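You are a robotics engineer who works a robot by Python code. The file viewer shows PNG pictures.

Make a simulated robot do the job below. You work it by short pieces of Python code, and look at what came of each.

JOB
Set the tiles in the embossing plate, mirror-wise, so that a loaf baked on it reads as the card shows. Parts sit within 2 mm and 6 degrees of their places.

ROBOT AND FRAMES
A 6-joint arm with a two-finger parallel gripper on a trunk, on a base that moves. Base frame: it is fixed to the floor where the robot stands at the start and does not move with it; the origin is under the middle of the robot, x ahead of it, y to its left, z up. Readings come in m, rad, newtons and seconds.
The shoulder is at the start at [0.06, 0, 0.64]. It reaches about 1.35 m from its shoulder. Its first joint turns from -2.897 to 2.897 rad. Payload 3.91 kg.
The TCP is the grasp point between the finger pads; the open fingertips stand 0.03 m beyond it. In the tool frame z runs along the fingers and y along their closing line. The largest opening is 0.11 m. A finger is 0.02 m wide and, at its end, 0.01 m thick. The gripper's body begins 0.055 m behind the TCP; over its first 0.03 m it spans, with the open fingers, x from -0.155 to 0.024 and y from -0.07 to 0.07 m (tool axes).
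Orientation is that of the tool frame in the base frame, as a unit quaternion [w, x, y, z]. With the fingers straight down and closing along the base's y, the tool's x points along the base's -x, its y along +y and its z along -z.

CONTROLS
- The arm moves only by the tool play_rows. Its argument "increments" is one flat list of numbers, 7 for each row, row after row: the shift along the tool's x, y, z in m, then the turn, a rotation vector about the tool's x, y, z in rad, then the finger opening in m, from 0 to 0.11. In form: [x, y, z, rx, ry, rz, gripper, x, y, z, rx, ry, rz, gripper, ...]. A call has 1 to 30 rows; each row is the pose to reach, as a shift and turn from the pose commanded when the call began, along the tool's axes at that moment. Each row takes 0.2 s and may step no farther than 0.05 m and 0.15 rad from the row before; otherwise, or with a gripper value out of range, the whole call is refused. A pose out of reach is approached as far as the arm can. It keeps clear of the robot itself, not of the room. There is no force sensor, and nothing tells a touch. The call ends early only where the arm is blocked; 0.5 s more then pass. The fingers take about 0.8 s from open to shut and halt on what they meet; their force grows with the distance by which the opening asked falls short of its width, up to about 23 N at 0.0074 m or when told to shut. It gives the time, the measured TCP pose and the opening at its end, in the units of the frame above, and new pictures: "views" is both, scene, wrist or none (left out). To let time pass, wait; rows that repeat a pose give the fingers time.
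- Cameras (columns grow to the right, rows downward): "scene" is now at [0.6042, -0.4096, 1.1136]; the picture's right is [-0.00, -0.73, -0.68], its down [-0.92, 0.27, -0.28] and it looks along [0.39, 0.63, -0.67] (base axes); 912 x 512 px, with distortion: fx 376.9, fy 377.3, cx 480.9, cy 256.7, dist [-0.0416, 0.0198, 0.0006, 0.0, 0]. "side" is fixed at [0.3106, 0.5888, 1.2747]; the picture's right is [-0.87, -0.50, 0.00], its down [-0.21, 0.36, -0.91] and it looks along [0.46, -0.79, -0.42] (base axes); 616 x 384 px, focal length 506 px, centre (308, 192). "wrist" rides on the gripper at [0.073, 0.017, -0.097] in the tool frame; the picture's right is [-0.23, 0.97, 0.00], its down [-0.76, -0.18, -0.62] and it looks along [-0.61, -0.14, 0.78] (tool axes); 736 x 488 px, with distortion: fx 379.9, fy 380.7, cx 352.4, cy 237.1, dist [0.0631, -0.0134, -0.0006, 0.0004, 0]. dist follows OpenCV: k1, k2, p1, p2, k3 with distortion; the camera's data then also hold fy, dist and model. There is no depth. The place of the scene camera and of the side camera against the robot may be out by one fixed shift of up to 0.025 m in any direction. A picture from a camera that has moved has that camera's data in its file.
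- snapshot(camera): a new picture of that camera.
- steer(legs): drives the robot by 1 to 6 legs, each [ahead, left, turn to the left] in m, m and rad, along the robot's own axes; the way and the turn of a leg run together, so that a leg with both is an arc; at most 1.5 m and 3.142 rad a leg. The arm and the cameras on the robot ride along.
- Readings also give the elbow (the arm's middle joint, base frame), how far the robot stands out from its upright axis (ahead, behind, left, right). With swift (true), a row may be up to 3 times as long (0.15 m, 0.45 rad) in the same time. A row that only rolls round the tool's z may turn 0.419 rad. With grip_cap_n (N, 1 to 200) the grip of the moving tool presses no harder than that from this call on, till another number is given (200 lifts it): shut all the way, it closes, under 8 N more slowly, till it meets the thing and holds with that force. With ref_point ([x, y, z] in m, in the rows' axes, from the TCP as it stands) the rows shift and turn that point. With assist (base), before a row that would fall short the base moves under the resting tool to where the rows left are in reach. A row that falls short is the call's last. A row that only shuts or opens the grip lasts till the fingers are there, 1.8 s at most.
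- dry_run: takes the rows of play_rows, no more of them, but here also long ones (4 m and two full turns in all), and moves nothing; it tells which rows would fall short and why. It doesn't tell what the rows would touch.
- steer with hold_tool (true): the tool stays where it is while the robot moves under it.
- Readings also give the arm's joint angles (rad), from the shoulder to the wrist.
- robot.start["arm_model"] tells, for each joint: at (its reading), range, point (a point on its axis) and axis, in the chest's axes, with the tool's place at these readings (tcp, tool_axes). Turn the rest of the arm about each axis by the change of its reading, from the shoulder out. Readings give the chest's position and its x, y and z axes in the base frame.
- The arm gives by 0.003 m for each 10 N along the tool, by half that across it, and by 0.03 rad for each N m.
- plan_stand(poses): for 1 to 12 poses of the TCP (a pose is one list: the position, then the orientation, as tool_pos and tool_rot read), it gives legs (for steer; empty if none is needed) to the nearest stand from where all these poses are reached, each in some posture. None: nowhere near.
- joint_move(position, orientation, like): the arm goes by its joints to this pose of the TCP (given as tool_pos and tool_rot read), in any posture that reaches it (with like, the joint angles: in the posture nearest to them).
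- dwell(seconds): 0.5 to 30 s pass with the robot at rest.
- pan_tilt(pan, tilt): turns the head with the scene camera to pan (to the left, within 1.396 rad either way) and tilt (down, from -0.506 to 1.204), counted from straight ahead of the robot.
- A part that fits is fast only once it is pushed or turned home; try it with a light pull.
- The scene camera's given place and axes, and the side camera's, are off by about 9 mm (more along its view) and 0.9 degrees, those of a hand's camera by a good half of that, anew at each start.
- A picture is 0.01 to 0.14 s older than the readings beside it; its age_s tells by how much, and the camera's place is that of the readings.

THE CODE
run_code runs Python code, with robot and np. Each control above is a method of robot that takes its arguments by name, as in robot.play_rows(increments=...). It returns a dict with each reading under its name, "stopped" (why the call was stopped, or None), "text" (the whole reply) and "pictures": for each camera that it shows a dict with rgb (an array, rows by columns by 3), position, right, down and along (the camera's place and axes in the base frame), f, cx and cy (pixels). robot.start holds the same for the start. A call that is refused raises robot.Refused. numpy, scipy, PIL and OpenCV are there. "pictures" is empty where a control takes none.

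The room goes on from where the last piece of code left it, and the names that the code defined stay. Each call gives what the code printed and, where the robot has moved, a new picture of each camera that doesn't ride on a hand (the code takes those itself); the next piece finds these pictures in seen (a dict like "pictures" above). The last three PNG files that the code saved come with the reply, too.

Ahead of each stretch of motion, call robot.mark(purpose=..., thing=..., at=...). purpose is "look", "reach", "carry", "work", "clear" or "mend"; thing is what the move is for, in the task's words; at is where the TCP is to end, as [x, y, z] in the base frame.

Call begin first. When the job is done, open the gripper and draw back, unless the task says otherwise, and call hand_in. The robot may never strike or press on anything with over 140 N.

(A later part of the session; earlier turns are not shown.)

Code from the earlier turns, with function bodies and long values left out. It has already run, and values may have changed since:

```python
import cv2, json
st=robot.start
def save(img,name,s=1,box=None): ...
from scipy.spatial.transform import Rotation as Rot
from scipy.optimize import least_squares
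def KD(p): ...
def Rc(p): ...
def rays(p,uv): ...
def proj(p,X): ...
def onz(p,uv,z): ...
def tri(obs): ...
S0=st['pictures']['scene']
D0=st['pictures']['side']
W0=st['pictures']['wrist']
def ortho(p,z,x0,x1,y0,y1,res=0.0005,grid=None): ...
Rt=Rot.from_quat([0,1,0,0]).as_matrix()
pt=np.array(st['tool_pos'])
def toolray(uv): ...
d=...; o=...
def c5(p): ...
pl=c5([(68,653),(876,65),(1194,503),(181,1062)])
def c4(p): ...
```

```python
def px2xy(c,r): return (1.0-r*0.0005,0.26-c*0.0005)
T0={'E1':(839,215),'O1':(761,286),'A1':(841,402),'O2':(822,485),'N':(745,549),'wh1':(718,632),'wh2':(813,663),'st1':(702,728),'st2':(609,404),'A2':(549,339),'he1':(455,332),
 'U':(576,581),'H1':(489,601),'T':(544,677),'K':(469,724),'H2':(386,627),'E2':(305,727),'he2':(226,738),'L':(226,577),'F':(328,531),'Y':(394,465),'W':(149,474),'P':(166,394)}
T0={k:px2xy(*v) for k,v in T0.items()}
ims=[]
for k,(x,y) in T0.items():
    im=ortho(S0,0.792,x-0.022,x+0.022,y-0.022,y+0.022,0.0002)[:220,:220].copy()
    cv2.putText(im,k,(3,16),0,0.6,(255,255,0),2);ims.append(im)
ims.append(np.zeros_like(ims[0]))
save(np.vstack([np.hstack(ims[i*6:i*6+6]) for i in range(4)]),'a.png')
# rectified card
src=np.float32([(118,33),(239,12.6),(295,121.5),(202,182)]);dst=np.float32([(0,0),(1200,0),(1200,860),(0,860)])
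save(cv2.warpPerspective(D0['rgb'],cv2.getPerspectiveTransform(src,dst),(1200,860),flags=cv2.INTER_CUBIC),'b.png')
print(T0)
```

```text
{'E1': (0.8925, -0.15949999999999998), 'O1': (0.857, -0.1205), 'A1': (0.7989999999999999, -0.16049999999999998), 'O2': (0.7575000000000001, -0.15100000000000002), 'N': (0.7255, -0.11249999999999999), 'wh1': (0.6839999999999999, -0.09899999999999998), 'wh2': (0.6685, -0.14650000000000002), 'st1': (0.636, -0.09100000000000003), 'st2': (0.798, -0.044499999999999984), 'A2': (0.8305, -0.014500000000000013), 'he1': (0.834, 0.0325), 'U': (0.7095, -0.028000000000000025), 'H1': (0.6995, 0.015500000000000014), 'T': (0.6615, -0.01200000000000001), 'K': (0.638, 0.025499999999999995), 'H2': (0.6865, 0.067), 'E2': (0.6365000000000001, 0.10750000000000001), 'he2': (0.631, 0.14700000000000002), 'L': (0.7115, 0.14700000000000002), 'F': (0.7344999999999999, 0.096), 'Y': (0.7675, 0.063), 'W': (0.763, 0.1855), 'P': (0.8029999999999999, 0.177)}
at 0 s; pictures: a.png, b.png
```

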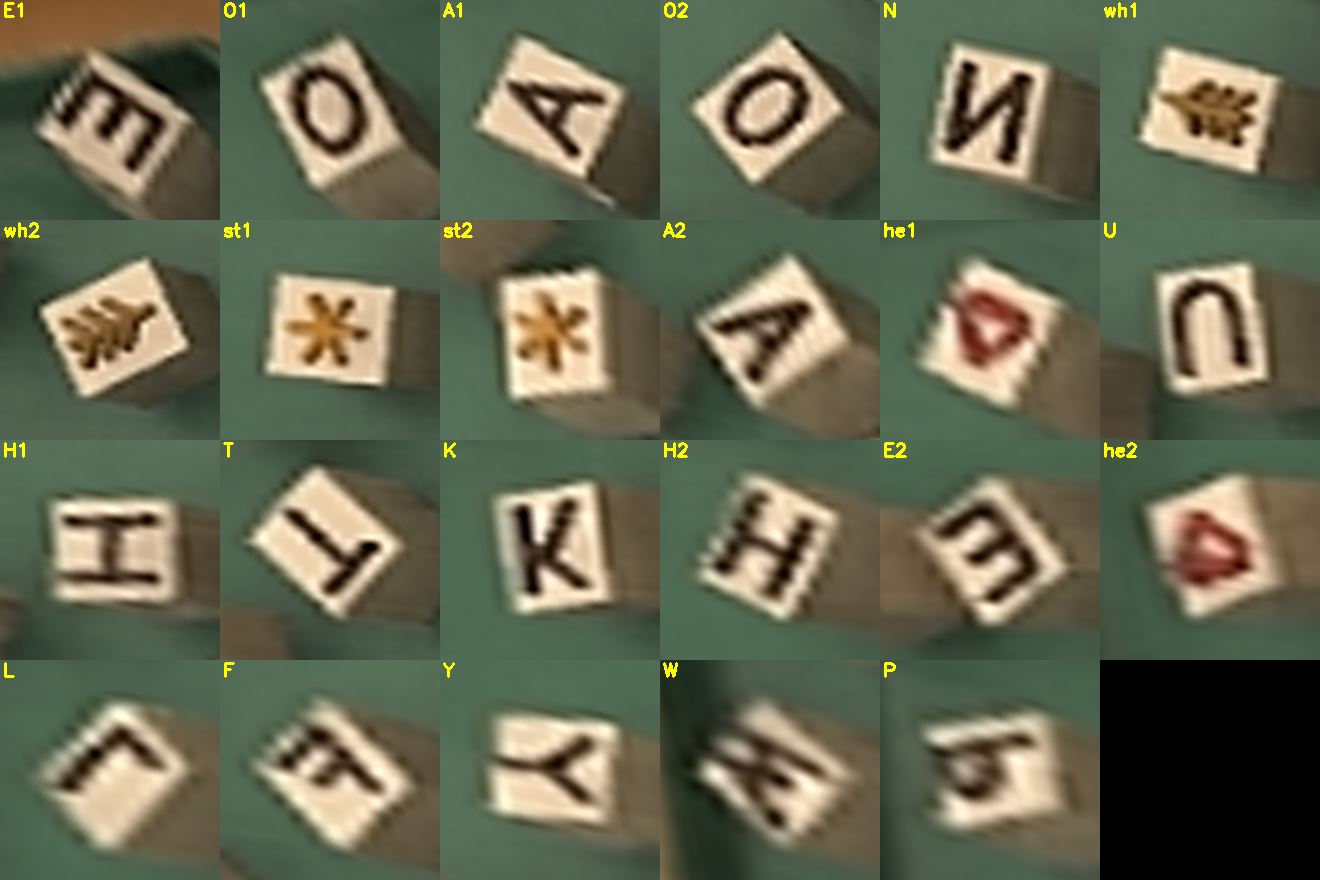

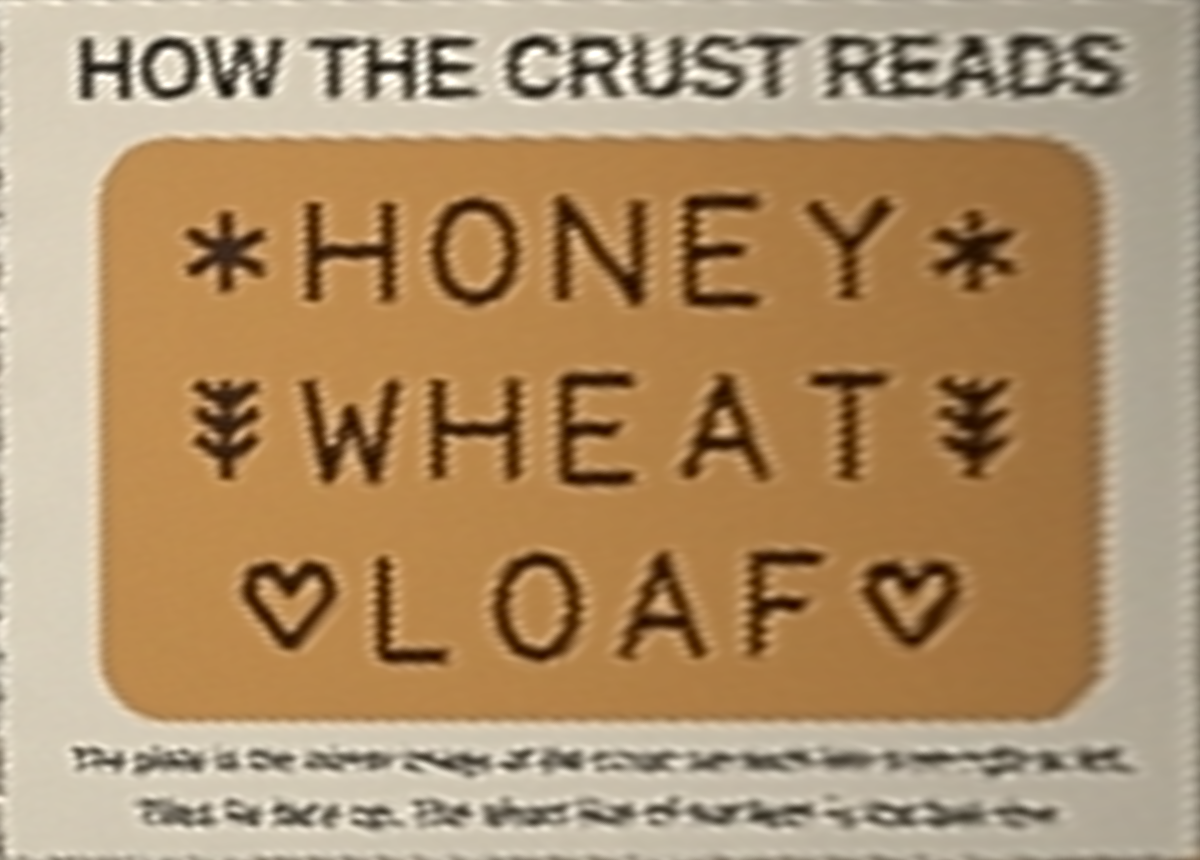

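```python
from scipy.interpolate import BSpline
R0=np.diag([-1.,1,-1]);rad=np.radians
def Rof(q): return (Rot.from_rotvec([q[4],q[5],0])*Rot.from_rotvec([0,0,q[3]])).as_matrix()@R0
# state q = x,y,z,psi,leanx,leany,width
class G: pass
G.q=np.array([0.4464,-0.4828,1.062,0,0,0,0.11]);G.log=[];G.last=st
def meas(r):
    w,x,y,z=r['tool_rot'];return np.array(r['tool_pos'],float),Rot.from_quat([x,y,z,w]).as_matrix()
def mkpath(ctrl,v=0.042,om=0.135,ramp=1.5,vend=None):
    C=np.array(ctrl,float);n=len(C);k=min(2,n-1)
    t=np.r_[np.zeros(k),np.linspace(0,1,n-k+1),np.ones(k)]
    Q=BSpline(t,C,k)(np.linspace(0,1,600))
    d=np.diff(Q,axis=0)
    c=np.maximum(np.linalg.norm(d[:,:3],axis=1)/v,np.linalg.norm(d[:,3:6],axis=1)/om)+1e-9
    s=np.r_[0,np.cumsum(c)];L=s[-1]
    N=max(2,int(np.ceil(L+ramp)))
    tt=np.linspace(0,N,1000);vv=np.minimum(1,np.minimum(tt+0.05,N-tt+0.05)/ramp);ss=np.r_[0,np.cumsum((vv[1:]+vv[:-1])/2)];ss*=L/ss[-1]
    sr=np.interp(np.arange(1,N+1),tt,ss)
    return np.array([np.interp(sr,s,Q[:,i]) for i in range(7)]).T
def rows_of(Q,q0):
    Ra=Rof(q0);out=[]
    for q in Q:
        out+=list(Ra.T@(q[:3]-q0[:3]))+list(Rot.from_matrix(Ra.T@Rof(q)).as_rotvec())+[float(np.clip(q[6],0,0.11))]
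    return [float(a) for a in out]
def play(Q,**kw):
    Q=np.array(Q);r=None
    for i in range(0,len(Q),30):
        ch=Q[i:i+30]
        r=robot.play_rows(increments=rows_of(ch,G.q),**kw)
        G.q=ch[-1].copy();G.last=r
        p,R=meas(r)
        e=p-G.q[:3];er=Rot.from_matrix(R@Rof(G.q).T).as_rotvec()
        G.log.append((G.q.copy(),p,R,r['width'],r['joint angles']))
        print('t=%.1f n=%d'%(r['clock'],len(ch)),'pos',p,'err mm',(e*1000).round(1),'rot mrad',(er*1000).round(1),'w',r['width'],'j7',r['joint angles'][-1],'STOP '+str(r['stopped']) if r['stopped'] else '')
        if r['stopped']: print(r['text']);raise RuntimeError('stopped')
    return r
V=[]
def snap(cam='wrist',tag=''):
    p=dict(robot.snapshot(camera=cam)['pictures'][cam]);p['tp'],p['tR']=meas(G.last);p['q']=G.q.copy();p['cam']=cam;p['tag']=tag;p['w']=G.last['width'];p['j']=G.last['joint angles']
    V.append(p);return p
# card lean
a=rad(9.3);nrm=np.array([np.cos(a),np.sin(a),0]);lat=np.array([-np.sin(a),np.cos(a),0])
BL=onz(D0,[(202,182)],0.887)[0];d=rays(D0,[(118,33)])[0];t=((BL-D0['position'])@lat)/(d@lat);TL=D0['position']+t*d
print(BL,TL,'lean deg',np.degrees(np.arctan2((TL-BL)@nrm,TL[2]-BL[2])))
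q1=np.array([0.68,-0.29,0.955,rad(8),0,0,0.11])
Q=mkpath([G.q,q1]);print(len(Q))
print(robot.dry_run(increments=rows_of(Q,G.q))['text'])
for q in ([0.92,-0.385,0.82,rad(99),0.04,-0.26,0.03],[0.76,0.19,0.815,rad(-30),0,0,.03],[0.63,0.15,0.815,rad(110),0,0,.03]):
    print(robot.dry_run(increments=rows_of([q1,np.array(q)],G.q))['text'])
```

```text
[ 0.936  -0.0847  0.887 ] [ 1.0814 -0.0609  1.1569] lean deg 28.627537560586543
10
every row is in reach
every row is in reach
every row is in reach
every row is in reach
at 0 s; pictures: scene, side
```

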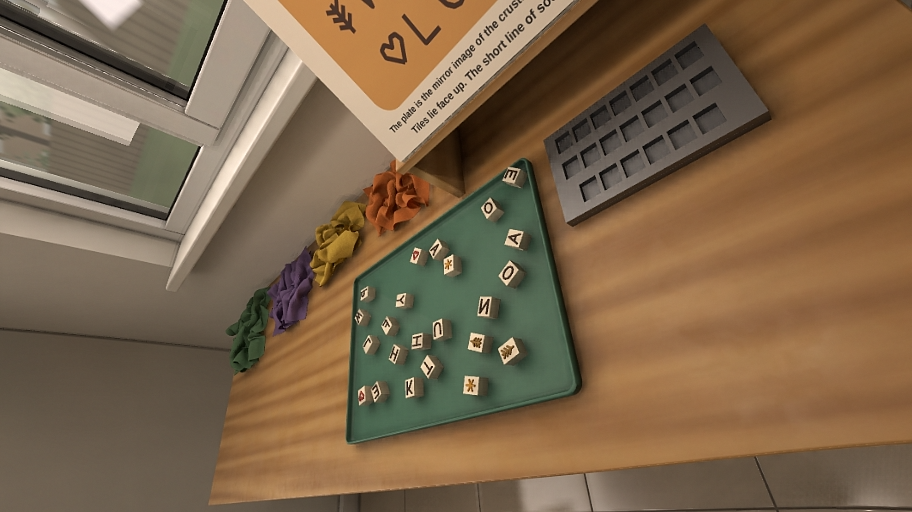

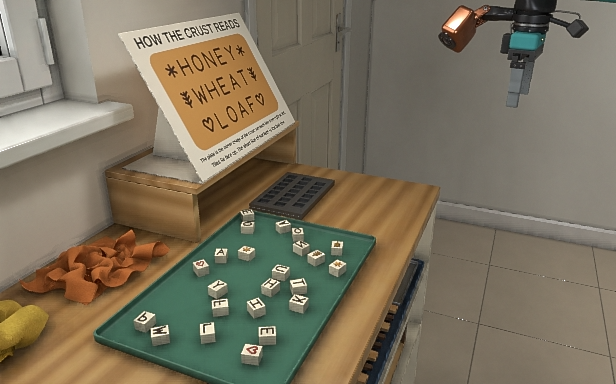

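```python
s0=snap('scene','start');w0=snap('wrist','start')
robot.mark(purpose='reach',thing='tile O',at=[0.757,-0.151,0.813])
q1=np.array([0.69,-0.28,0.955,rad(8),0,0,0.11])
r=play(mkpath([G.q,q1]));print(r['text'])
w1=snap('wrist','way1');s1=snap('scene','way1')
for p in (w1,s1): print(p['tR'].T@(p['position']-p['tp']));print(p['tR'].T@Rc(p))
save(w1['rgb'],'a.png',2)
```

```text
t=3.2 n=10 pos [ 0.6878 -0.2799  0.9549] err mm [-2.2  0.1 -0.1] rot mrad [0.  0.  4.6] w 0.1102 j7 -0.562 
clock: 3.2
tool_pos: [0.6878, -0.2799, 0.9549]
tool_rot: [0.0, -0.072, 0.997, 0.0]
width: 0.1102
joint angles: [0.421, 0.155, 0.0, 1.6, -0.002, 1.381, -0.562]
elbow: [0.1865, -0.0535, 1.2202]
joints allow a turn about the tool's z of: [3.491, -2.443]
robot x, y, heading: [0.0003, 0.0008, 0.004]
stands out: [0.84, 0.305, 0.305, 0.352]
chest position: [0.0628, -0.0009, 0.6388]
chest axes: [[1.0, 0.0001, -0.0035], [-0.0001, 1.0, 0.0011], [0.0035, -0.0011, 1.0]]
head pan, tilt: [0.754, -0.4]
[ 0.0715  0.0163 -0.0976]
[[-0.2302 -0.7617 -0.6057]
 [ 0.9731 -0.1782 -0.1458]
 [ 0.0032 -0.623   0.7822]]
[-0.1579  0.0728 -0.0511]
[[ 0.0018  0.9209 -0.3899]
 [-0.7309  0.2673  0.6279]
 [ 0.6825  0.2838  0.6736]]
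at 3 s; pictures: scene, side, a.png
```

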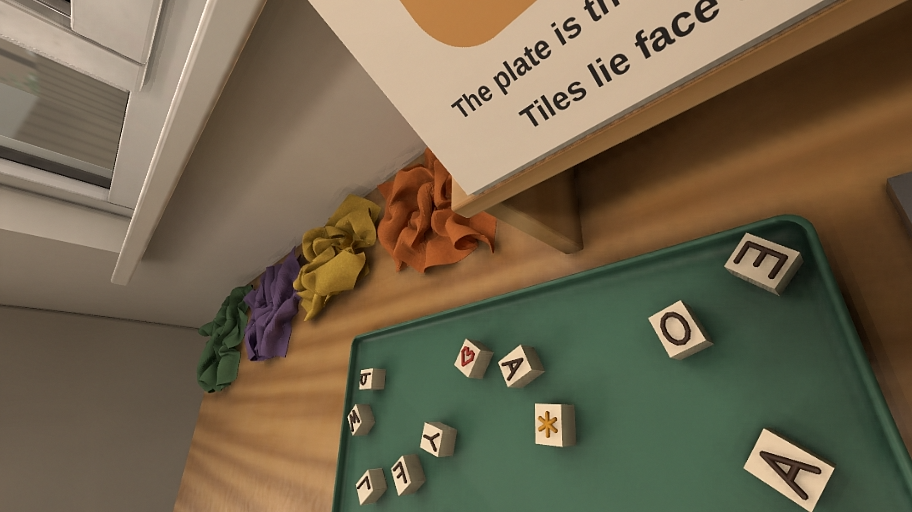

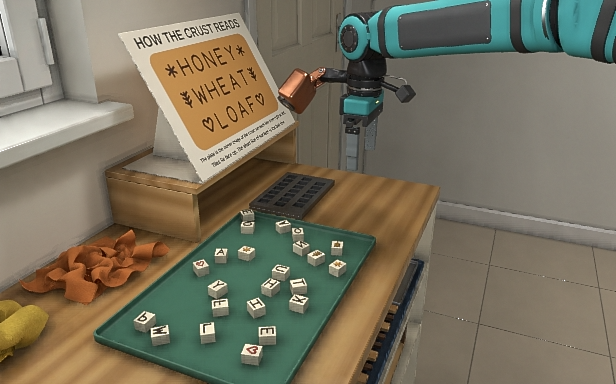

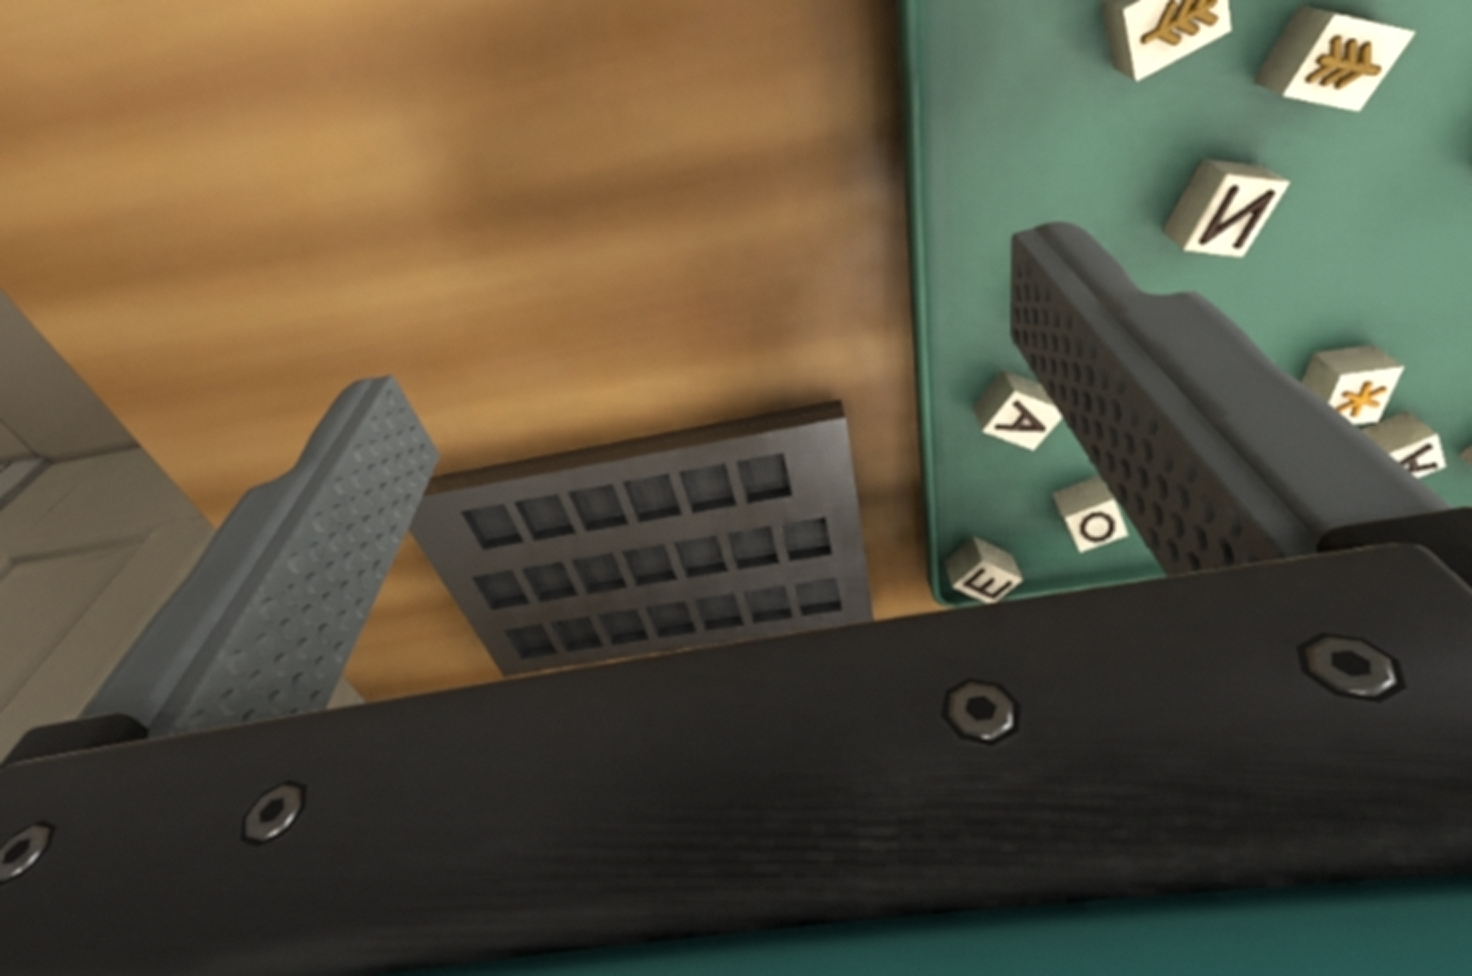

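```python
q2=np.array([0.738,-0.192,0.895,rad(33),0,0,0.06])
r=play(mkpath([G.q,q2]))
w2=snap('wrist','way2');s2=snap('scene','way2')
for p in (w2,s2): print(p['tR'].T@(p['position']-p['tp']),Rof(G.q).T@(p['position']-G.q[:3]));print(Rof(G.q).T@Rc(p))
save(w2['rgb'],'a.png',2)
```

```text
t=4.8 n=5 pos [ 0.7351 -0.1907  0.8955] err mm [-2.9  1.3  0.5] rot mrad [ 2.1  6.9 -4. ] w 0.0597 j7 -0.848 
[ 0.0729  0.018  -0.0954] [ 0.0741  0.0205 -0.0963]
[[-0.2291 -0.7625 -0.6051]
 [ 0.9734 -0.1807 -0.1408]
 [-0.002  -0.6213  0.7836]]
[-0.1579  0.0747 -0.0514] [-0.1567  0.0765 -0.0516]
[[ 0.0033  0.9217 -0.3879]
 [-0.7271  0.2685  0.6318]
 [ 0.6865  0.28    0.6711]]
at 5 s; pictures: scene, side, a.png
```

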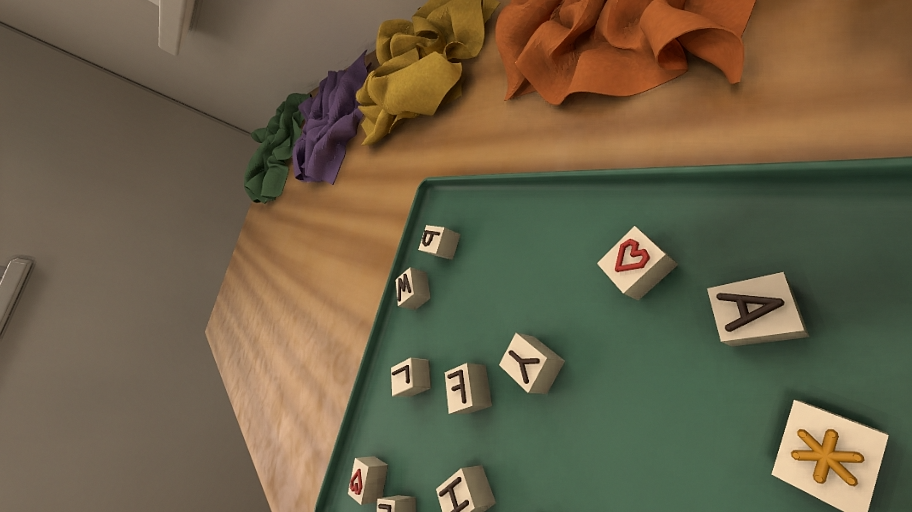

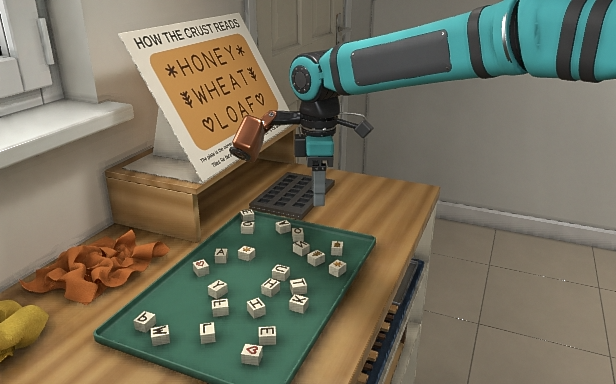

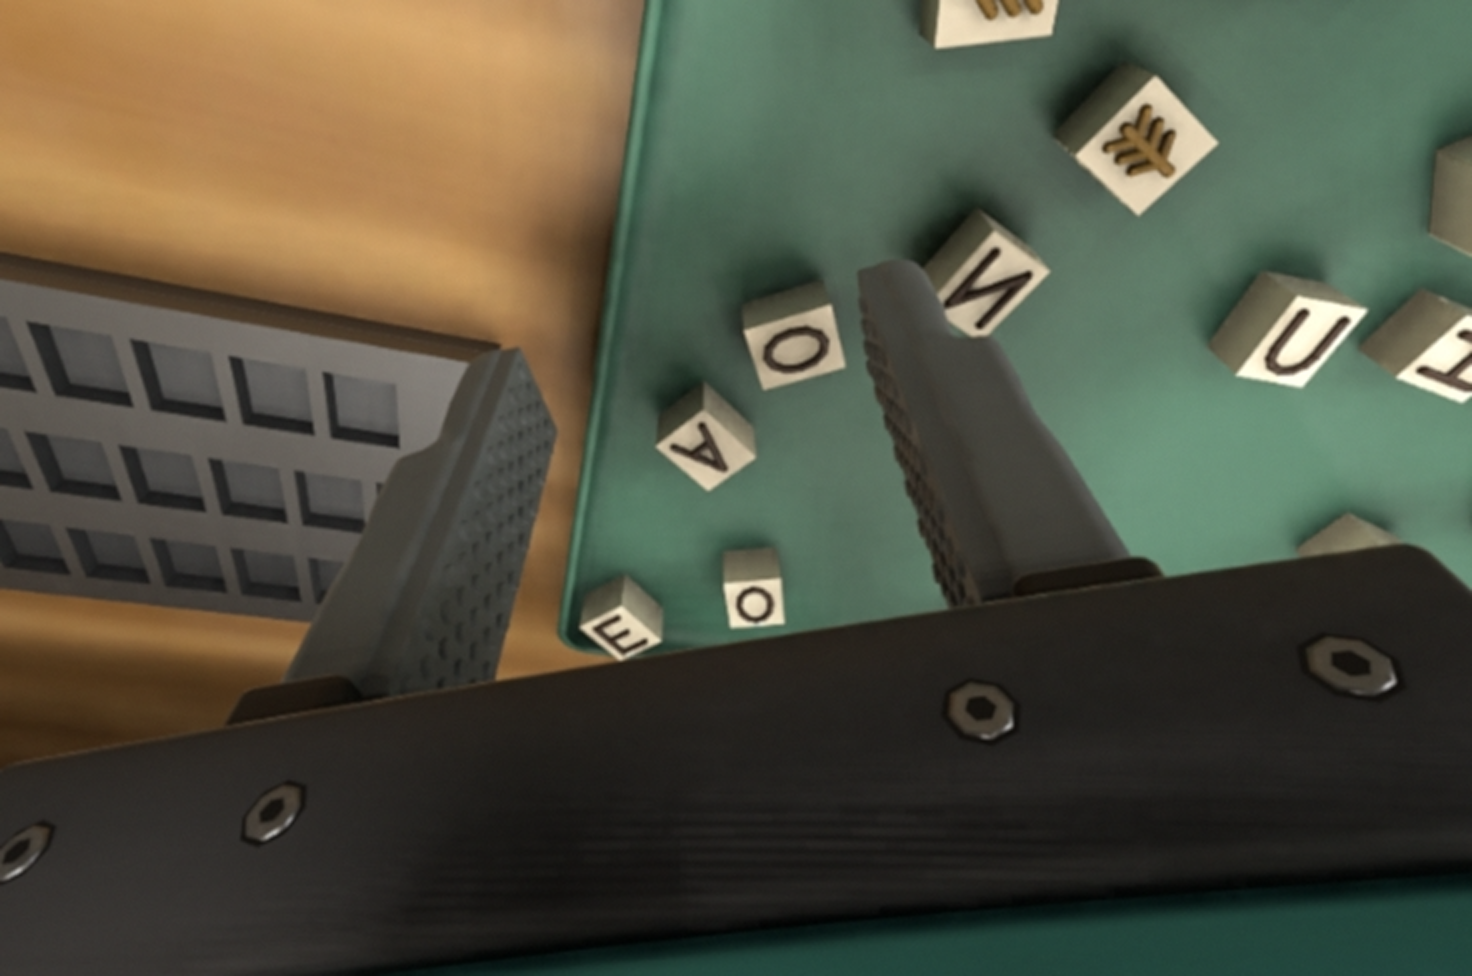

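```python
names=list(T0.keys())
AL0=dict(E1=58,O1=28,A1=62,O2=-40,N=-11,wh1=-105,wh2=115,st1=-96,st2=6,A2=-57,he1=-25,U=188,H1=-88,T=-130,K=188,H2=-27,E2=40,he2=200,L=130,F=50,Y=-95,W=-120,P=100)
sd=dict(D0);sd['cam']='side'
VW=[s0,s1,s2,w1,w2,sd]
def h2(p): return (np.array(p,float)+0.5)/2-0.5
def qc(c):
    c=h2(c);H=np.c_[c,np.ones(4)];x=np.cross(np.cross(H[0],H[2]),np.cross(H[1],H[3]));return x[:2]/x[2]
pts=[{k:proj(S0,[*T0[k],0.792])[0] for k in names},
 dict(E1=(760,261),O1=(675,328),A1=(789,469),st2=(548,424),A2=(514,368),he1=(467,358),Y=(432,439),F=(402,474),L=(366,487),P=(366,379),W=(355,420)),
 dict(st2=(829,457),A2=(751,311),he1=(631,255),Y=(524,363),F=(458,389),L=(402,378),P=(431,240),W=(404,290),he2=(357,483)),
 dict(N=qc([(1183,250),(1224,171),(1289,181),(1243,257)]),wh1=qc([(1281,95),(1333,13),(1414,32),(1358,110)]),A1=qc([(982,431),(1013,393),(1063,413),(1033,449)]),O1=qc([(1064,518),(1114,499),(1128,536),(1079,552)]),E1=h2((987,582)),st2=h2((1364,397))),
 dict(O2=qc([(742,332),(831,303),(845,367),(763,390)]),A1=qc([(657,443),(704,409),(755,456),(709,490)]),O1=qc([(725,584),(782,577),(785,623),(730,628)]),E1=qc([(581,626),(621,602),(662,638),(621,660)]),wh1=qc([(1075,155),(1154,75),(1218,143),(1139,214)]),U=qc([(1237,376),(1296,296),(1367,310),(1301,388)])),
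 dict(E1=(247,211.5),O1=(247.5,223.5),A1=(283,223),O2=(297.5,230.5),N=(301,244),wh1=(316,254),wh2=(337,244),st1=(337.5,264),st2=(246.5,249.5),A2=(221,252),he1=(200.5,263.5),U=(281,269),H1=(270.5,283.5),T=(298,282.5),K=(299,299),H2=(256,303.5),E2=(267,331),he2=(252,350),L=(207.5,327.5),F=(220,303.5),Y=(217.5,285),W=(160,331),P=(145,317))]
NOM={}
for c in ('wrist','scene'):
    L_=[p for p in V if p['cam']==c]
    NOM[c]=(np.mean([p['tR'].T@(p['position']-p['tp']) for p in L_],0),Rot.from_matrix([p['tR'].T@Rc(p) for p in L_]).mean().as_matrix())
NOM['side']=(D0['position'],Rc(D0))
def mkcam(p,pos,R):
    c=dict(p);c['position']=pos;c['right'],c['down'],c['along']=R.T;return c
def ex(v): return Rot.from_rotvec(v).as_matrix()
class Par:
    def __init__(s): s.v={};s.pr={}
    def add(s,k,v,sig=None):
        s.v[k]=np.atleast_1d(np.array(v,float))
        if sig is not None: s.pr[k]=(s.v[k].copy(),np.broadcast_to(np.array(sig,float),s.v[k].shape).copy())
    def solve(s,keys,fun,**kw):
        def unp(x):
            i=0
            for k in keys: n=len(s.v[k]);s.v[k]=x[i:i+n].copy();i+=n
        def f(x):
            unp(x);return np.concatenate([fun()]+[(s.v[k]-s.pr[k][0])/s.pr[k][1] for k in keys if k in s.pr])
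        r=least_squares(f,np.concatenate([s.v[k] for k in keys]),x_scale=1e-3,**kw);unp(r.x);s.r=r
        try:
            sg=np.sqrt(np.diag(np.linalg.pinv(r.jac.T@r.jac)));i=0;s.sg={}
            for k in keys: n=len(s.v[k]);s.sg[k]=sg[i:i+n];i+=n
        except Exception: pass
        return r
M=Par()
M.add('wrist',np.zeros(6),[.005]*3+[.008]*3);M.add('scene',np.zeros(6),[.012]*3+[.015]*3);M.add('side',np.zeros(6),[.015]*3+[.015]*3)
M.add('zt',0.792)
for k in names: M.add('t'+k,[*T0[k],rad(AL0[k])],[0.03,0.03,0.2])
def HE(c): return NOM[c][0]+M.v[c][:3],ex(M.v[c][3:])@NOM[c][1]
def vkey(p):
    k='v'+p['tag']
    if k not in M.v: M.add(k,np.zeros(6),[.0008]*3+[.003]*3)
    return k
def toolof(p):
    d=M.v[vkey(p)];return p['tp']+d[:3],ex(d[3:])@p['tR']
def camof(p):
    o,R=HE(p['cam'])
    if p['cam']=='side': return mkcam(p,o,R)
    tp,tR=toolof(p);return mkcam(p,tp+tR@o,tR@R)
def toolcam(p=None):
    o,R=HE('wrist');return mkcam(W0,o,R)
# finger tip corners (inner face) : x=+-0.01, y=+-w/2, z=0.03
FP=[((0.01,-0.0551,0.03),h2((389,376))),((-0.01,-0.0551,0.03),h2((438,456))),((0.01,0.0551,0.03),h2((1012,235))),((-0.01,0.0551,0.03),h2((1011,338))),
    ((0.01,-0.03,0.03),h2((519,347))),((-0.01,-0.03,0.03),h2((557,429))),((0.01,0.03,0.03),h2((858,271)))]
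def fun():
    r=[]
    for p,d in zip(VW,pts):
        c=camof(p);X=[[*M.v['t'+k][:2],M.v['zt'][0]] for k in d]
        r.append((proj(c,X)-np.array(list(d.values()),float)).ravel()/1.0)
    r.append((proj(toolcam(),[f[0] for f in FP])-np.array([f[1] for f in FP])).ravel()/1.5)
    return np.concatenate(r)
for p in VW[:5]: vkey(p)
r=M.solve(list(M.v),fun);print(np.sqrt(np.mean(fun()**2)),fun()[-14:])
for k in M.v:
    if k[0]!='t': print(k,M.v[k],M.sg[k])
```

```text
0.6656878868301651 [-0.1154 -1.2942  0.078   0.4913  0.3182 -0.5409 -0.2306  1.1486  0.0985 -0.9084  0.5314  1.5039 -0.6751 -0.4693]
wrist [-0.005  -0.0001  0.0051 -0.008  -0.0003  0.0016] [0.0007 0.0007 0.0006 0.004  0.0052 0.0033]
scene [ 0.0097 -0.0009 -0.0068 -0.012   0.0041  0.0341] [0.0016 0.0009 0.0016 0.0036 0.0049 0.0038]
side [-0.0013 -0.0097  0.0084  0.0086  0.0052  0.0035] [0.0052 0.0051 0.006  0.0049 0.0062 0.0052]
zt [0.799] [0.0018]
vstart [ 0.0001  0.0003 -0.      0.0016 -0.0003 -0.001 ] [0.0008 0.0008 0.0008 0.0023 0.0026 0.0022]
vway1 [ 0.0002 -0.0017  0.0002 -0.0009  0.0018 -0.0034] [0.0006 0.0006 0.0007 0.0022 0.0026 0.0021]
vway2 [-0.0005  0.0014 -0.0002  0.0008 -0.0009  0.0034] [0.0007 0.0007 0.0007 0.0024 0.0026 0.0022]
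at 5 s; pictures: none, as the robot has not moved
```

```python
from scipy.ndimage import map_coordinates, gaussian_filter
def Rz(a): c,s=np.cos(a),np.sin(a);return np.array([[c,-s,0],[s,c,0],[0,0,1.]])
M.add('tdim',[0.024,0.020,0.016],[.003,.003,.004])   # length(up), width, height
c=camof(s0);pc=onz(c,pl,M.v['zt'][0]-0.009);print(pc)
e=(pc[0]-pc[3])+(pc[1]-pc[2])
M.add('plate',[*pc.mean(0),np.arctan2(e[1],e[0])],[.02,.02,.02,.1])
M.add('pdim',[np.linalg.norm(e)/4,np.linalg.norm(pc[0]-pc[1])/2,0.0245,0.0205,0.040,0.0245,0.007,0.013],0.004) # hu,hv,sock len,sock wid,row pitch,col pitch,depth,thick
SOCK=[(r,i) for r in range(3) for i in range(7 if r<2 else 6)]
def sock_uv(r,i):
    d=M.v['pdim'];n=7 if r<2 else 6
    return np.array([(1-r)*d[4],((n-1)/2-i)*d[5],0])
def plate2w(X): P=M.v['plate'];return P[:3]+np.asarray(X)@Rz(P[3]).T
SQ=np.array([[1,1],[1,-1],[-1,-1],[-1,1.]])
def box8(l,w,h):
    return np.r_[np.c_[SQ*[l/2,w/2],np.zeros(4)],np.c_[SQ*[l/2,w/2],np.full(4,-h)]]
def tile_pts(k):
    t=M.v['t'+k];return np.array([t[0],t[1],M.v['zt'][0]])+box8(*M.v['tdim'])@Rz(t[2]).T
def plate_local():
    d=M.v['pdim'];return np.vstack([box8(2*d[0],2*d[1],d[7])]+[sock_uv(*s)+box8(d[2],d[3],d[6]) for s in SOCK])
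def plate_pts(): return plate2w(plate_local())
def raybox(o,X,c,R,h):
    # does the segment o->X pass through the box
    a=(o-c)@R;b=(X-c)@R;d=b-a;d=np.where(abs(d)<1e-12,1e-12,d)
    t1=(-h-a)/d;t2=(h-a)/d;lo=np.minimum(t1,t2).max(1);hi=np.maximum(t1,t2).min(1)
    return (lo<hi)&(hi>0)&(lo<0.999)
def hand_boxes(w,m=0.0015):
    B=[((0,0,-0.08),(0.025+m,0.09,0.025+m))]
    for s in (1,-1):
        B+=[((0,s*(w/2+0.005),0.0),(0.01+m,0.005+m,0.03+m)),((0,s*(w/2+0.0085),-0.025),(0.011+m,0.0085+m,0.033+m))]
    return [(np.array(c,float),np.array(h,float)) for c,h in B]
def tile_box(k,m=0.001):
    t=M.v['t'+k];d=M.v['tdim'];return (np.array([t[0],t[1],M.v['zt'][0]-d[2]/2]),Rz(t[2]),d/2+m)
def gray(p):
    if 'g' not in p: p['g']=gaussian_filter(p['rgb'].astype(float)@[0.45,0.35,0.2],0.5)
    return p['g']
def find_edges(p,c,P,segs,occ,rng=3,thr=3,step=2.5):
    # segs: (i,j,polarity,inside point) ; returns rows i,j,t,u,v,nx,ny,strength
    g=gray(p);H,W=g.shape;out=[];o=c['position']
    for i,j,pol,ins in segs:
        if min((P[[i,j]]-o)@c['along'])<0.03: continue
        cc=(P[[i,j]]-o)@Rc(c)
        if np.hypot(cc[:,0],cc[:,1]).max()>1.6*cc[:,2].min() and np.linalg.norm(P[i]-P[j])<0.05: continue
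        ab=proj(c,P[[i,j]]);L=np.linalg.norm(ab[1]-ab[0])
        if L<7: continue
        mg=min(0.3,3/L);t=np.linspace(mg,1-mg,int(np.clip(L/step,3,40)))
        X=P[i]+t[:,None]*(P[j]-P[i]);uv=proj(c,X);tg=proj(c,X+1e-3*(P[j]-P[i]))-uv;tg/=np.linalg.norm(tg,axis=1)[:,None]
        n=np.c_[-tg[:,1],tg[:,0]]
        if (proj(c,X[len(X)//2]*0.9+0.1*ins)[0]-uv[len(X)//2])@n[len(X)//2]>0: n=-n   # n points outward
        cx=(X-o)@Rc(c)
        ok=(uv[:,0]>rng+3)&(uv[:,0]<W-rng-4)&(uv[:,1]>rng+3)&(uv[:,1]<H-rng-4)&(np.hypot(cx[:,0],cx[:,1])<1.6*cx[:,2])
        for b in occ: ok&=~raybox(o,X,*b)
        if not ok.any(): continue
        s=np.arange(-rng-1,rng+1.01,0.25)
        pr=0
        for k in (-1,0,1):
            S=uv[:,None]+s[None,:,None]*n[:,None]+k*tg[:,None]
            pr=pr+map_coordinates(g,[S[...,1],S[...,0]],order=1,mode='nearest')/3
        d=(pr[:,4:]-pr[:,:-4]);ss=s[2:-2];d=gaussian_filter(d,(0,1.2))
        d=abs(d) if pol==0 else d*pol
        for m in np.where(ok)[0]:
            dd=d[m];k=np.argmax(dd*np.exp(-0.5*(ss/(1.2*rng))**2))
            while 0<k<len(dd)-1 and max(dd[k-1],dd[k+1])>dd[k]: k+=1 if dd[k+1]>dd[k-1] else -1
            if k==0 or k==len(dd)-1 or dd[k]<thr: continue
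            off=ss[k]+0.25*0.5*(dd[k-1]-dd[k+1])/(dd[k-1]-2*dd[k]+dd[k+1]-1e-9)
            out.append([i,j,t[m],*(uv[m]+off*n[m]),*n[m],dd[k]])
    return np.array(out).reshape(-1,8)
def eres(c,P,E):
    X=P[E[:,0].astype(int)]*(1-E[:,2:3])+P[E[:,1].astype(int)]*E[:,2:3]
    return ((proj(c,X)-E[:,3:5])*E[:,5:7]).sum(1)
def rob(r,s=0.4): return np.sign(r)*np.sqrt(np.log1p((r/s)**2/2)*2)
def hocc(p):
    if p['cam']!='wrist': return []
    tp,tR=toolof(p);return [(tp+tR@c,tR,h) for c,h in hand_boxes(p['w'])]
def tile_segs(P,o,base=0,bottom=True):
    ctr=P[base:base+4].mean(0);S=[]
    for i in range(4):
        j=(i+1)%4;S.append((base+i,base+j,-1,ctr))
        mid=(P[base+i]+P[base+j])/2;nn=(mid-ctr)/np.linalg.norm(mid-ctr);v=(o-mid)/np.linalg.norm(o-mid)
        if bottom and nn@v>0.25: S.append((base+4+i,base+4+j,0,mid))
    return S
def plate_segs(P,o,skip=()):
    S=[];ctr=P[:4].mean(0)
    for i in range(4):
        j=(i+1)%4;S.append((i,j,0,ctr))
        mid=(P[i]+P[j])/2;nn=(mid-ctr)/np.linalg.norm(mid-ctr);v=(o-mid)/np.linalg.norm(o-mid)
        if nn@v>0.25: S.append((4+i,4+j,0,mid))
        elif nn@v>-0.02: S.pop()
    for n,s in enumerate(SOCK):
        if s in skip: continue
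        b=8+8*n;ctr=P[b:b+4].mean(0)
        for i in range(4):
            j=(i+1)%4;mid=(P[b+i]+P[b+j])/2;nn=(ctr-mid)/np.linalg.norm(mid-ctr);v=(o-mid)/np.linalg.norm(o-mid)
            if nn@v>0.25: S+= [(b+i,b+j,1,ctr),(b+4+i,b+4+j,1,mid+nn*0.0)][:1]+[(b+4+i,b+4+j,-1,mid)]
            elif nn@v<-0.02: S.append((b+i,b+j,0,ctr))
    return S
def all_tiles(): return np.vstack([tile_pts(k) for k in names])
def collect(p,rng=3,present=None,plate=True):
    c=camof(p);P=all_tiles();occ=hocc(p);E=[np.zeros((0,8))];present=p.get('tiles',names)
    for n,k in enumerate(names):
        if k not in present: continue
        near=[tile_box(q) for q in present if q!=k and np.linalg.norm(M.v['t'+q][:2]-M.v['t'+k][:2])<0.08]
        E.append(find_edges(p,c,P,tile_segs(P,c['position'],8*n),occ+near,rng,thr=5))
    p['Et']=np.vstack(E)
    P=plate_pts();p['Ep']=find_edges(p,c,P,plate_segs(P,c['position']),occ,rng,thr=2) if plate and p['cam']!='side' else np.zeros((0,8))
def overlay(p,c,items,s=2,box=None):
    im=cv2.resize(p['rgb'],None,fx=s,fy=s,interpolation=cv2.INTER_CUBIC)
    for P,E in items:
        if len(E)==0: continue
        X=P[E[:,0].astype(int)]*(1-E[:,2:3])+P[E[:,1].astype(int)]*E[:,2:3];uv=proj(c,X);r=eres(c,P,E)
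        for u,rr in zip(uv,r): cv2.circle(im,tuple(int(round(a)) for a in ((u+.5)*s-.5)*16),16,(0,255,255) if abs(rr)<0.6 else (255,0,0),-1,cv2.LINE_AA,4)
    if box: im=im[box[1]*s:box[3]*s,box[0]*s:box[2]*s]
    return im
for p in VW: collect(p,4)
save(overlay(w2,camof(w2),[(all_tiles(),w2['Et']),(plate_pts(),w2['Ep'])]),'a.png')
save(overlay(s0,camof(s0),[(all_tiles(),s0['Et']),(plate_pts(),s0['Ep'])],3,(330,10,790,420)),'b.png')
```

```text
[[ 0.9214 -0.2146  0.79  ]
 [ 0.9466 -0.4115  0.79  ]
 [ 0.8205 -0.4271  0.79  ]
 [ 0.7964 -0.2301  0.79  ]]
at 5 s; pictures: a.png, b.png
```

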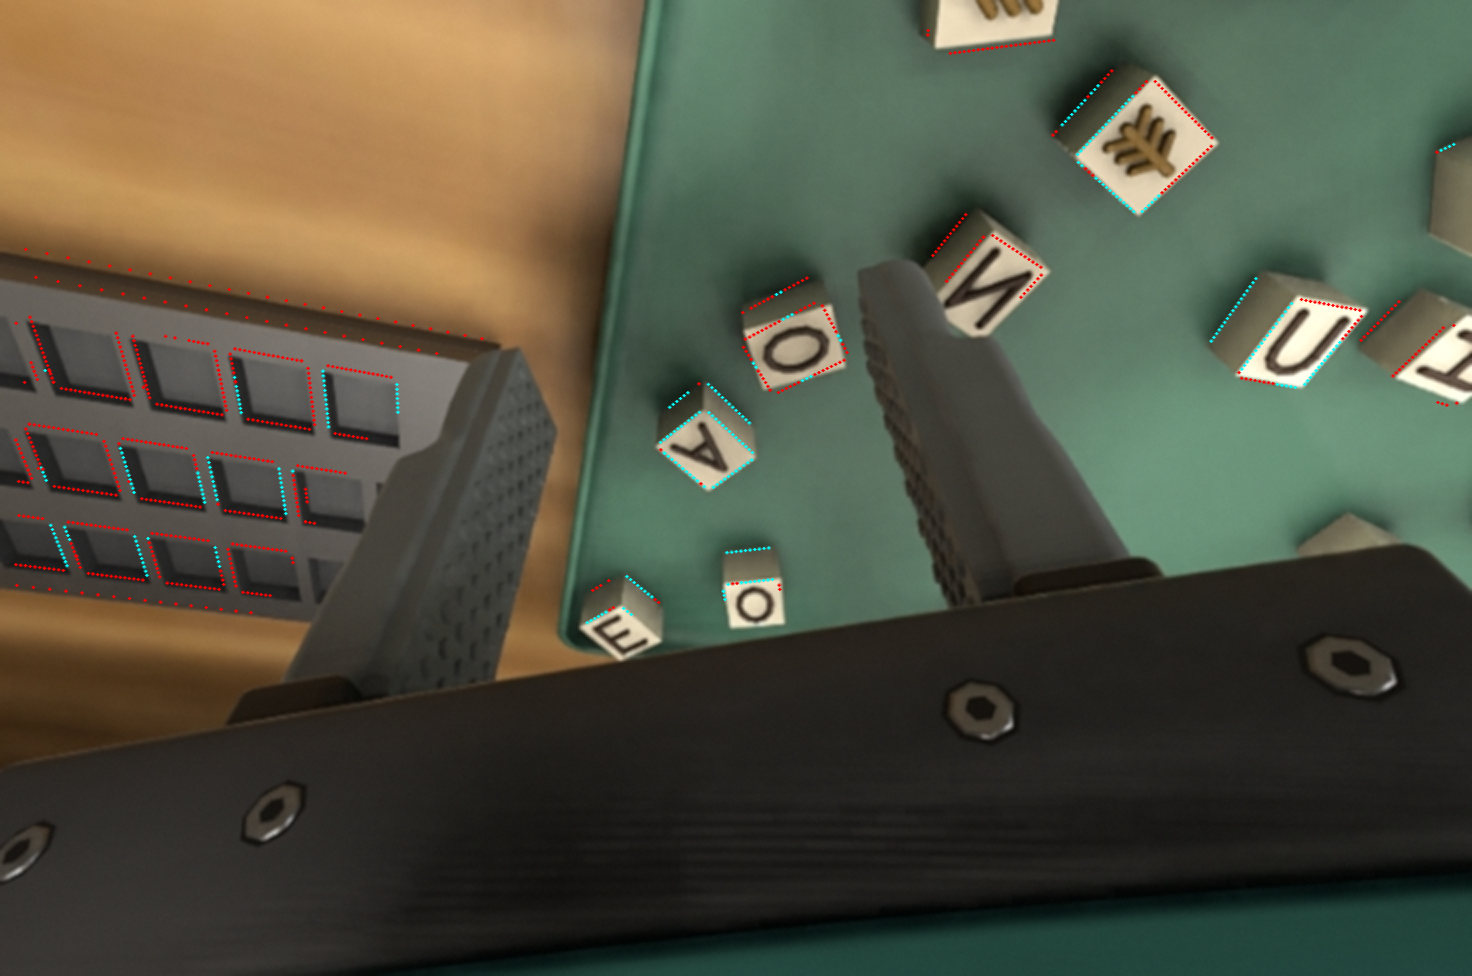

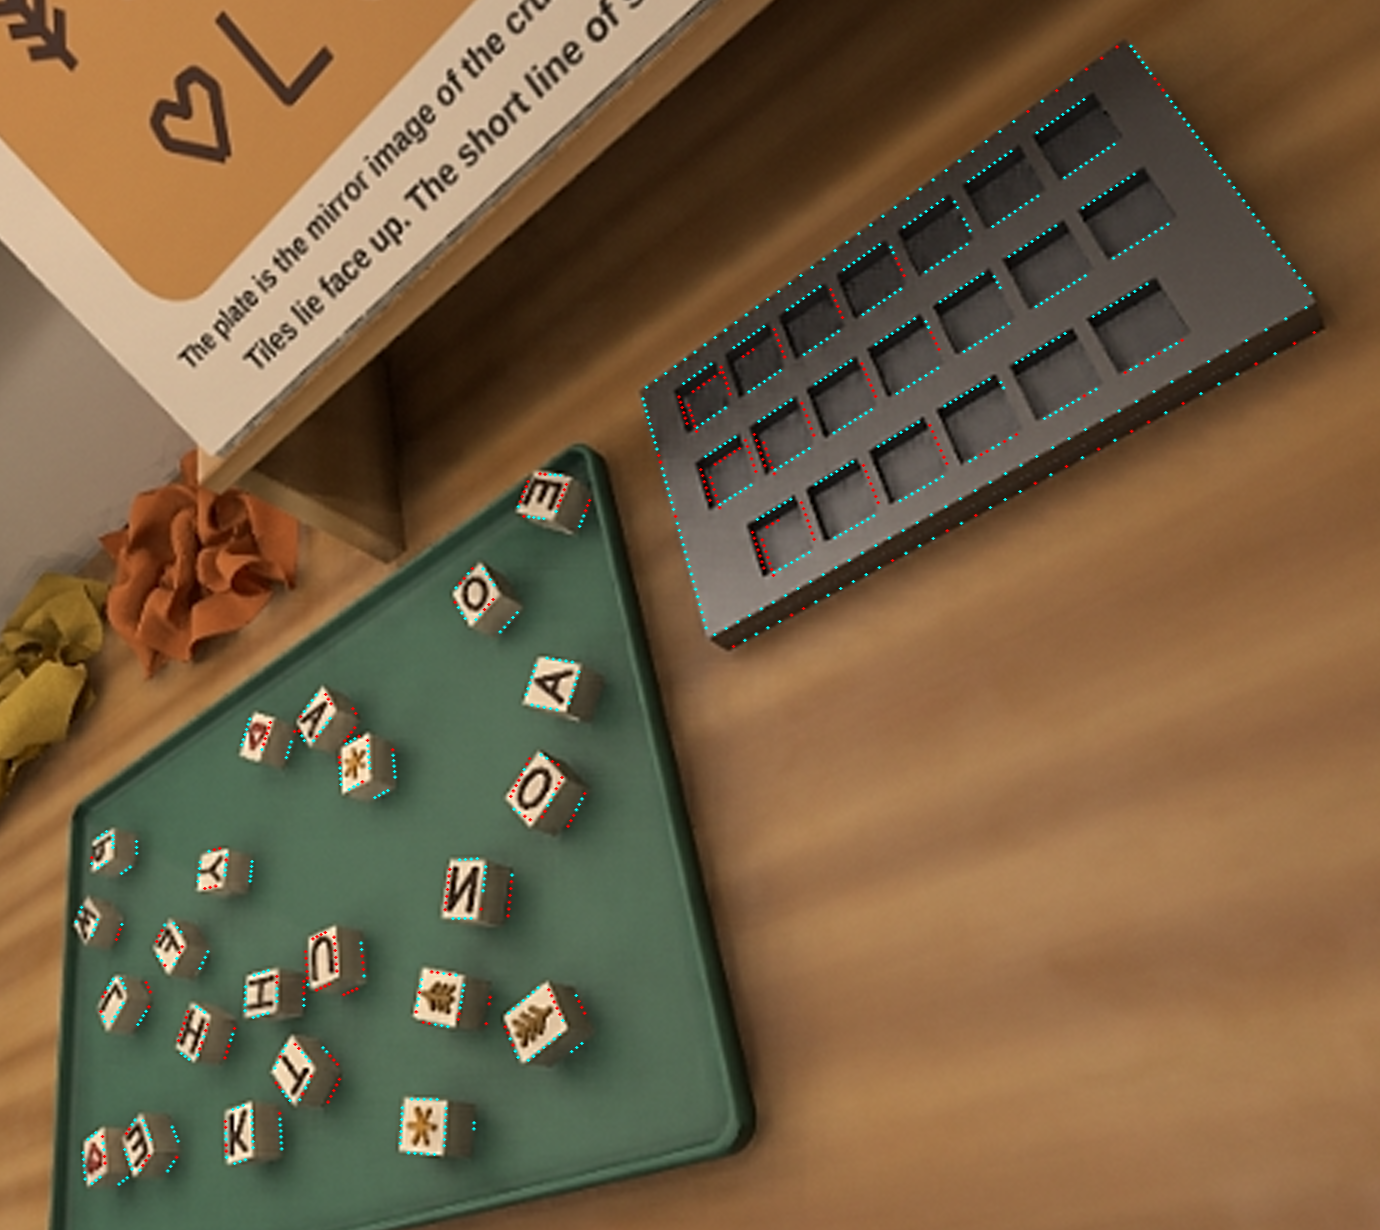

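```python
import time
def fun_all(views,s=0.5,wt=0.5):
    Pt=all_tiles();Pp=plate_pts();r=[]
    for p in views:
        c=camof(p);w_=wt*(0.5 if p['cam']=='side' else 1)
        if len(p['Et']): r.append(rob(eres(c,Pt,p['Et']),s)*w_)
        if len(p['Ep']): r.append(rob(eres(c,Pp,p['Ep']),s)*w_)
    r.append((proj(toolcam(),[f[0] for f in FP])-np.array([f[1] for f in FP])).ravel()/1.0)
    return np.concatenate(r)
t0=time.time()
for rng,s in ((4,1.5),(3,0.8),(2,0.4),(1.5,0.3)):
    for p in VW: collect(p,rng)
    M.solve(list(M.v),lambda:fun_all(VW,s),max_nfev=8)
    print(time.time()-t0,[ (round(float(np.median(abs(eres(camof(p),all_tiles(),p['Et'])))),2),len(p['Et']),len(p['Ep'])) for p in VW])
for k in M.v:
    print(k,M.v[k] if k[0]!='t' or k=='tdim' else (M.v[k][:2],round(np.degrees(M.v[k][2]),1)),M.sg[k])
save(overlay(w2,camof(w2),[(all_tiles(),w2['Et']),(plate_pts(),w2['Ep'])]),'a.png')
save(overlay(s2,camof(s2),[(all_tiles(),s2['Et'])],2,(300,150,912,512)),'b.png')
```

```text
13.629501342773438 [(0.47, 557, 673), (0.19, 613, 1), (0.16, 688, 0), (0.47, 221, 533), (0.3, 481, 622), (0.42, 461, 0)]
27.03121256828308 [(0.44, 559, 632), (0.18, 629, 0), (0.13, 746, 0), (0.46, 250, 569), (0.23, 506, 647), (0.34, 464, 0)]
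40.31058931350708 [(0.43, 552, 621), (0.15, 628, 0), (0.11, 755, 0), (0.37, 251, 557), (0.18, 516, 645), (0.29, 458, 0)]
52.48182964324951 [(0.41, 533, 641), (0.16, 620, 0), (0.1, 756, 0), (0.29, 245, 579), (0.14, 512, 648), (0.27, 442, 0)]
wrist [-0.0038  0.0008  0.0059 -0.0046 -0.0113  0.0064] [0.0003 0.0003 0.0004 0.0018 0.002  0.0022]
scene [ 0.011  -0.0038 -0.0103 -0.0084 -0.0012  0.0401] [0.0007 0.0004 0.0005 0.0017 0.002  0.0023]
side [ 0.0108 -0.0077  0.0117  0.0072  0.0101 -0.0079] [0.0039 0.0033 0.0034 0.003  0.0031 0.004 ]
zt [0.8019] [0.0009]
tE1 (array([ 0.8905, -0.1679]), np.float64(53.0)) [0.0011 0.0008 0.0059]
tO1 (array([ 0.8595, -0.1261]), np.float64(25.1)) [0.001  0.0009 0.0067]
tA1 (array([ 0.7998, -0.1643]), np.float64(60.5)) [0.0009 0.0007 0.0045]
tO2 (array([ 0.7584, -0.1529]), np.float64(-52.6)) [0.0008 0.0007 0.0081]
tN (array([ 0.7266, -0.1132]), np.float64(-13.9)) [0.0008 0.0008 0.0082]
twh1 (array([ 0.6859, -0.0981]), np.float64(-107.0)) [0.0007 0.0008 0.0055]
twh2 (array([ 0.6684, -0.1455]), np.float64(114.1)) [0.0007 0.0007 0.0067]
tst1 (array([ 0.6386, -0.0887]), np.float64(-98.6)) [0.0008 0.0008 0.0359]
tst2 (array([ 0.8049, -0.0478]), np.float64(3.0)) [0.001  0.0009 0.0033]
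tA2 (array([ 0.84  , -0.0183]), np.float64(-58.5)) [0.0011 0.001  0.004 ]
the1 (array([0.8454, 0.0308]), np.float64(-27.9)) [0.0011 0.0011 0.0054]
tU (array([ 0.7141, -0.0259]), np.float64(187.3)) [0.0009 0.0009 0.0084]
tH1 (array([0.7049, 0.0187]), np.float64(-91.5)) [0.0009 0.001  0.0106]
tT (array([ 0.669 , -0.0077]), np.float64(-134.5)) [0.0009 0.001  0.0297]
tK (array([0.6454, 0.0308]), np.float64(187.5)) [0.001  0.0011 0.052 ]
tH2 (array([0.6999, 0.0727]), np.float64(-28.8)) [0.001  0.0012 0.011 ]
tE2 (array([0.6502, 0.1167]), np.float64(30.2)) [0.0011 0.0013 0.0388]
the2 (array([0.648 , 0.1572]), np.float64(198.5)) [0.0012 0.0014 0.0172]
tL (array([0.7273, 0.1539]), np.float64(133.2)) [0.0012 0.0014 0.0146]
tF (array([0.7479, 0.0999]), np.float64(42.3)) [0.0011 0.0012 0.0092]
tY (array([0.7809, 0.0648]), np.float64(-98.2)) [0.0011 0.0012 0.0073]
tW (array([0.7815, 0.1918]), np.float64(-132.9)) [0.0013 0.0015 0.0184]
tP (array([0.8224, 0.1816]), np.float64(96.7)) [0.0014 0.0015 0.0169]
vstart [ 0.0008 -0.0007  0.0002  0.0049  0.001   0.0029] [0.0007 0.0007 0.0006 0.0018 0.0019 0.0017]
vway1 [-0.0006 -0.0001 -0.0005 -0.0014  0.0004 -0.0077] [0.0005 0.0005 0.0005 0.0017 0.0018 0.0016]
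vway2 [-0.0003  0.0008  0.0002 -0.0006 -0.0033  0.0009] [0.0006 0.0006 0.0005 0.0017 0.0018 0.0017]
tdim [0.0239 0.0199 0.0155] [0.0001 0.0001 0.0001]
plate [ 0.8762 -0.3234  0.79    0.1251] [0.001  0.0007 0.001  0.0022]
pdim [0.0648 0.1007 0.0246 0.0205 0.0405 0.0251 0.0033 0.0137] [0.0002 0.0003 0.0001 0.0001 0.0001 0.0001 0.0005 0.0001]
at 5 s; pictures: a.png, b.png
```

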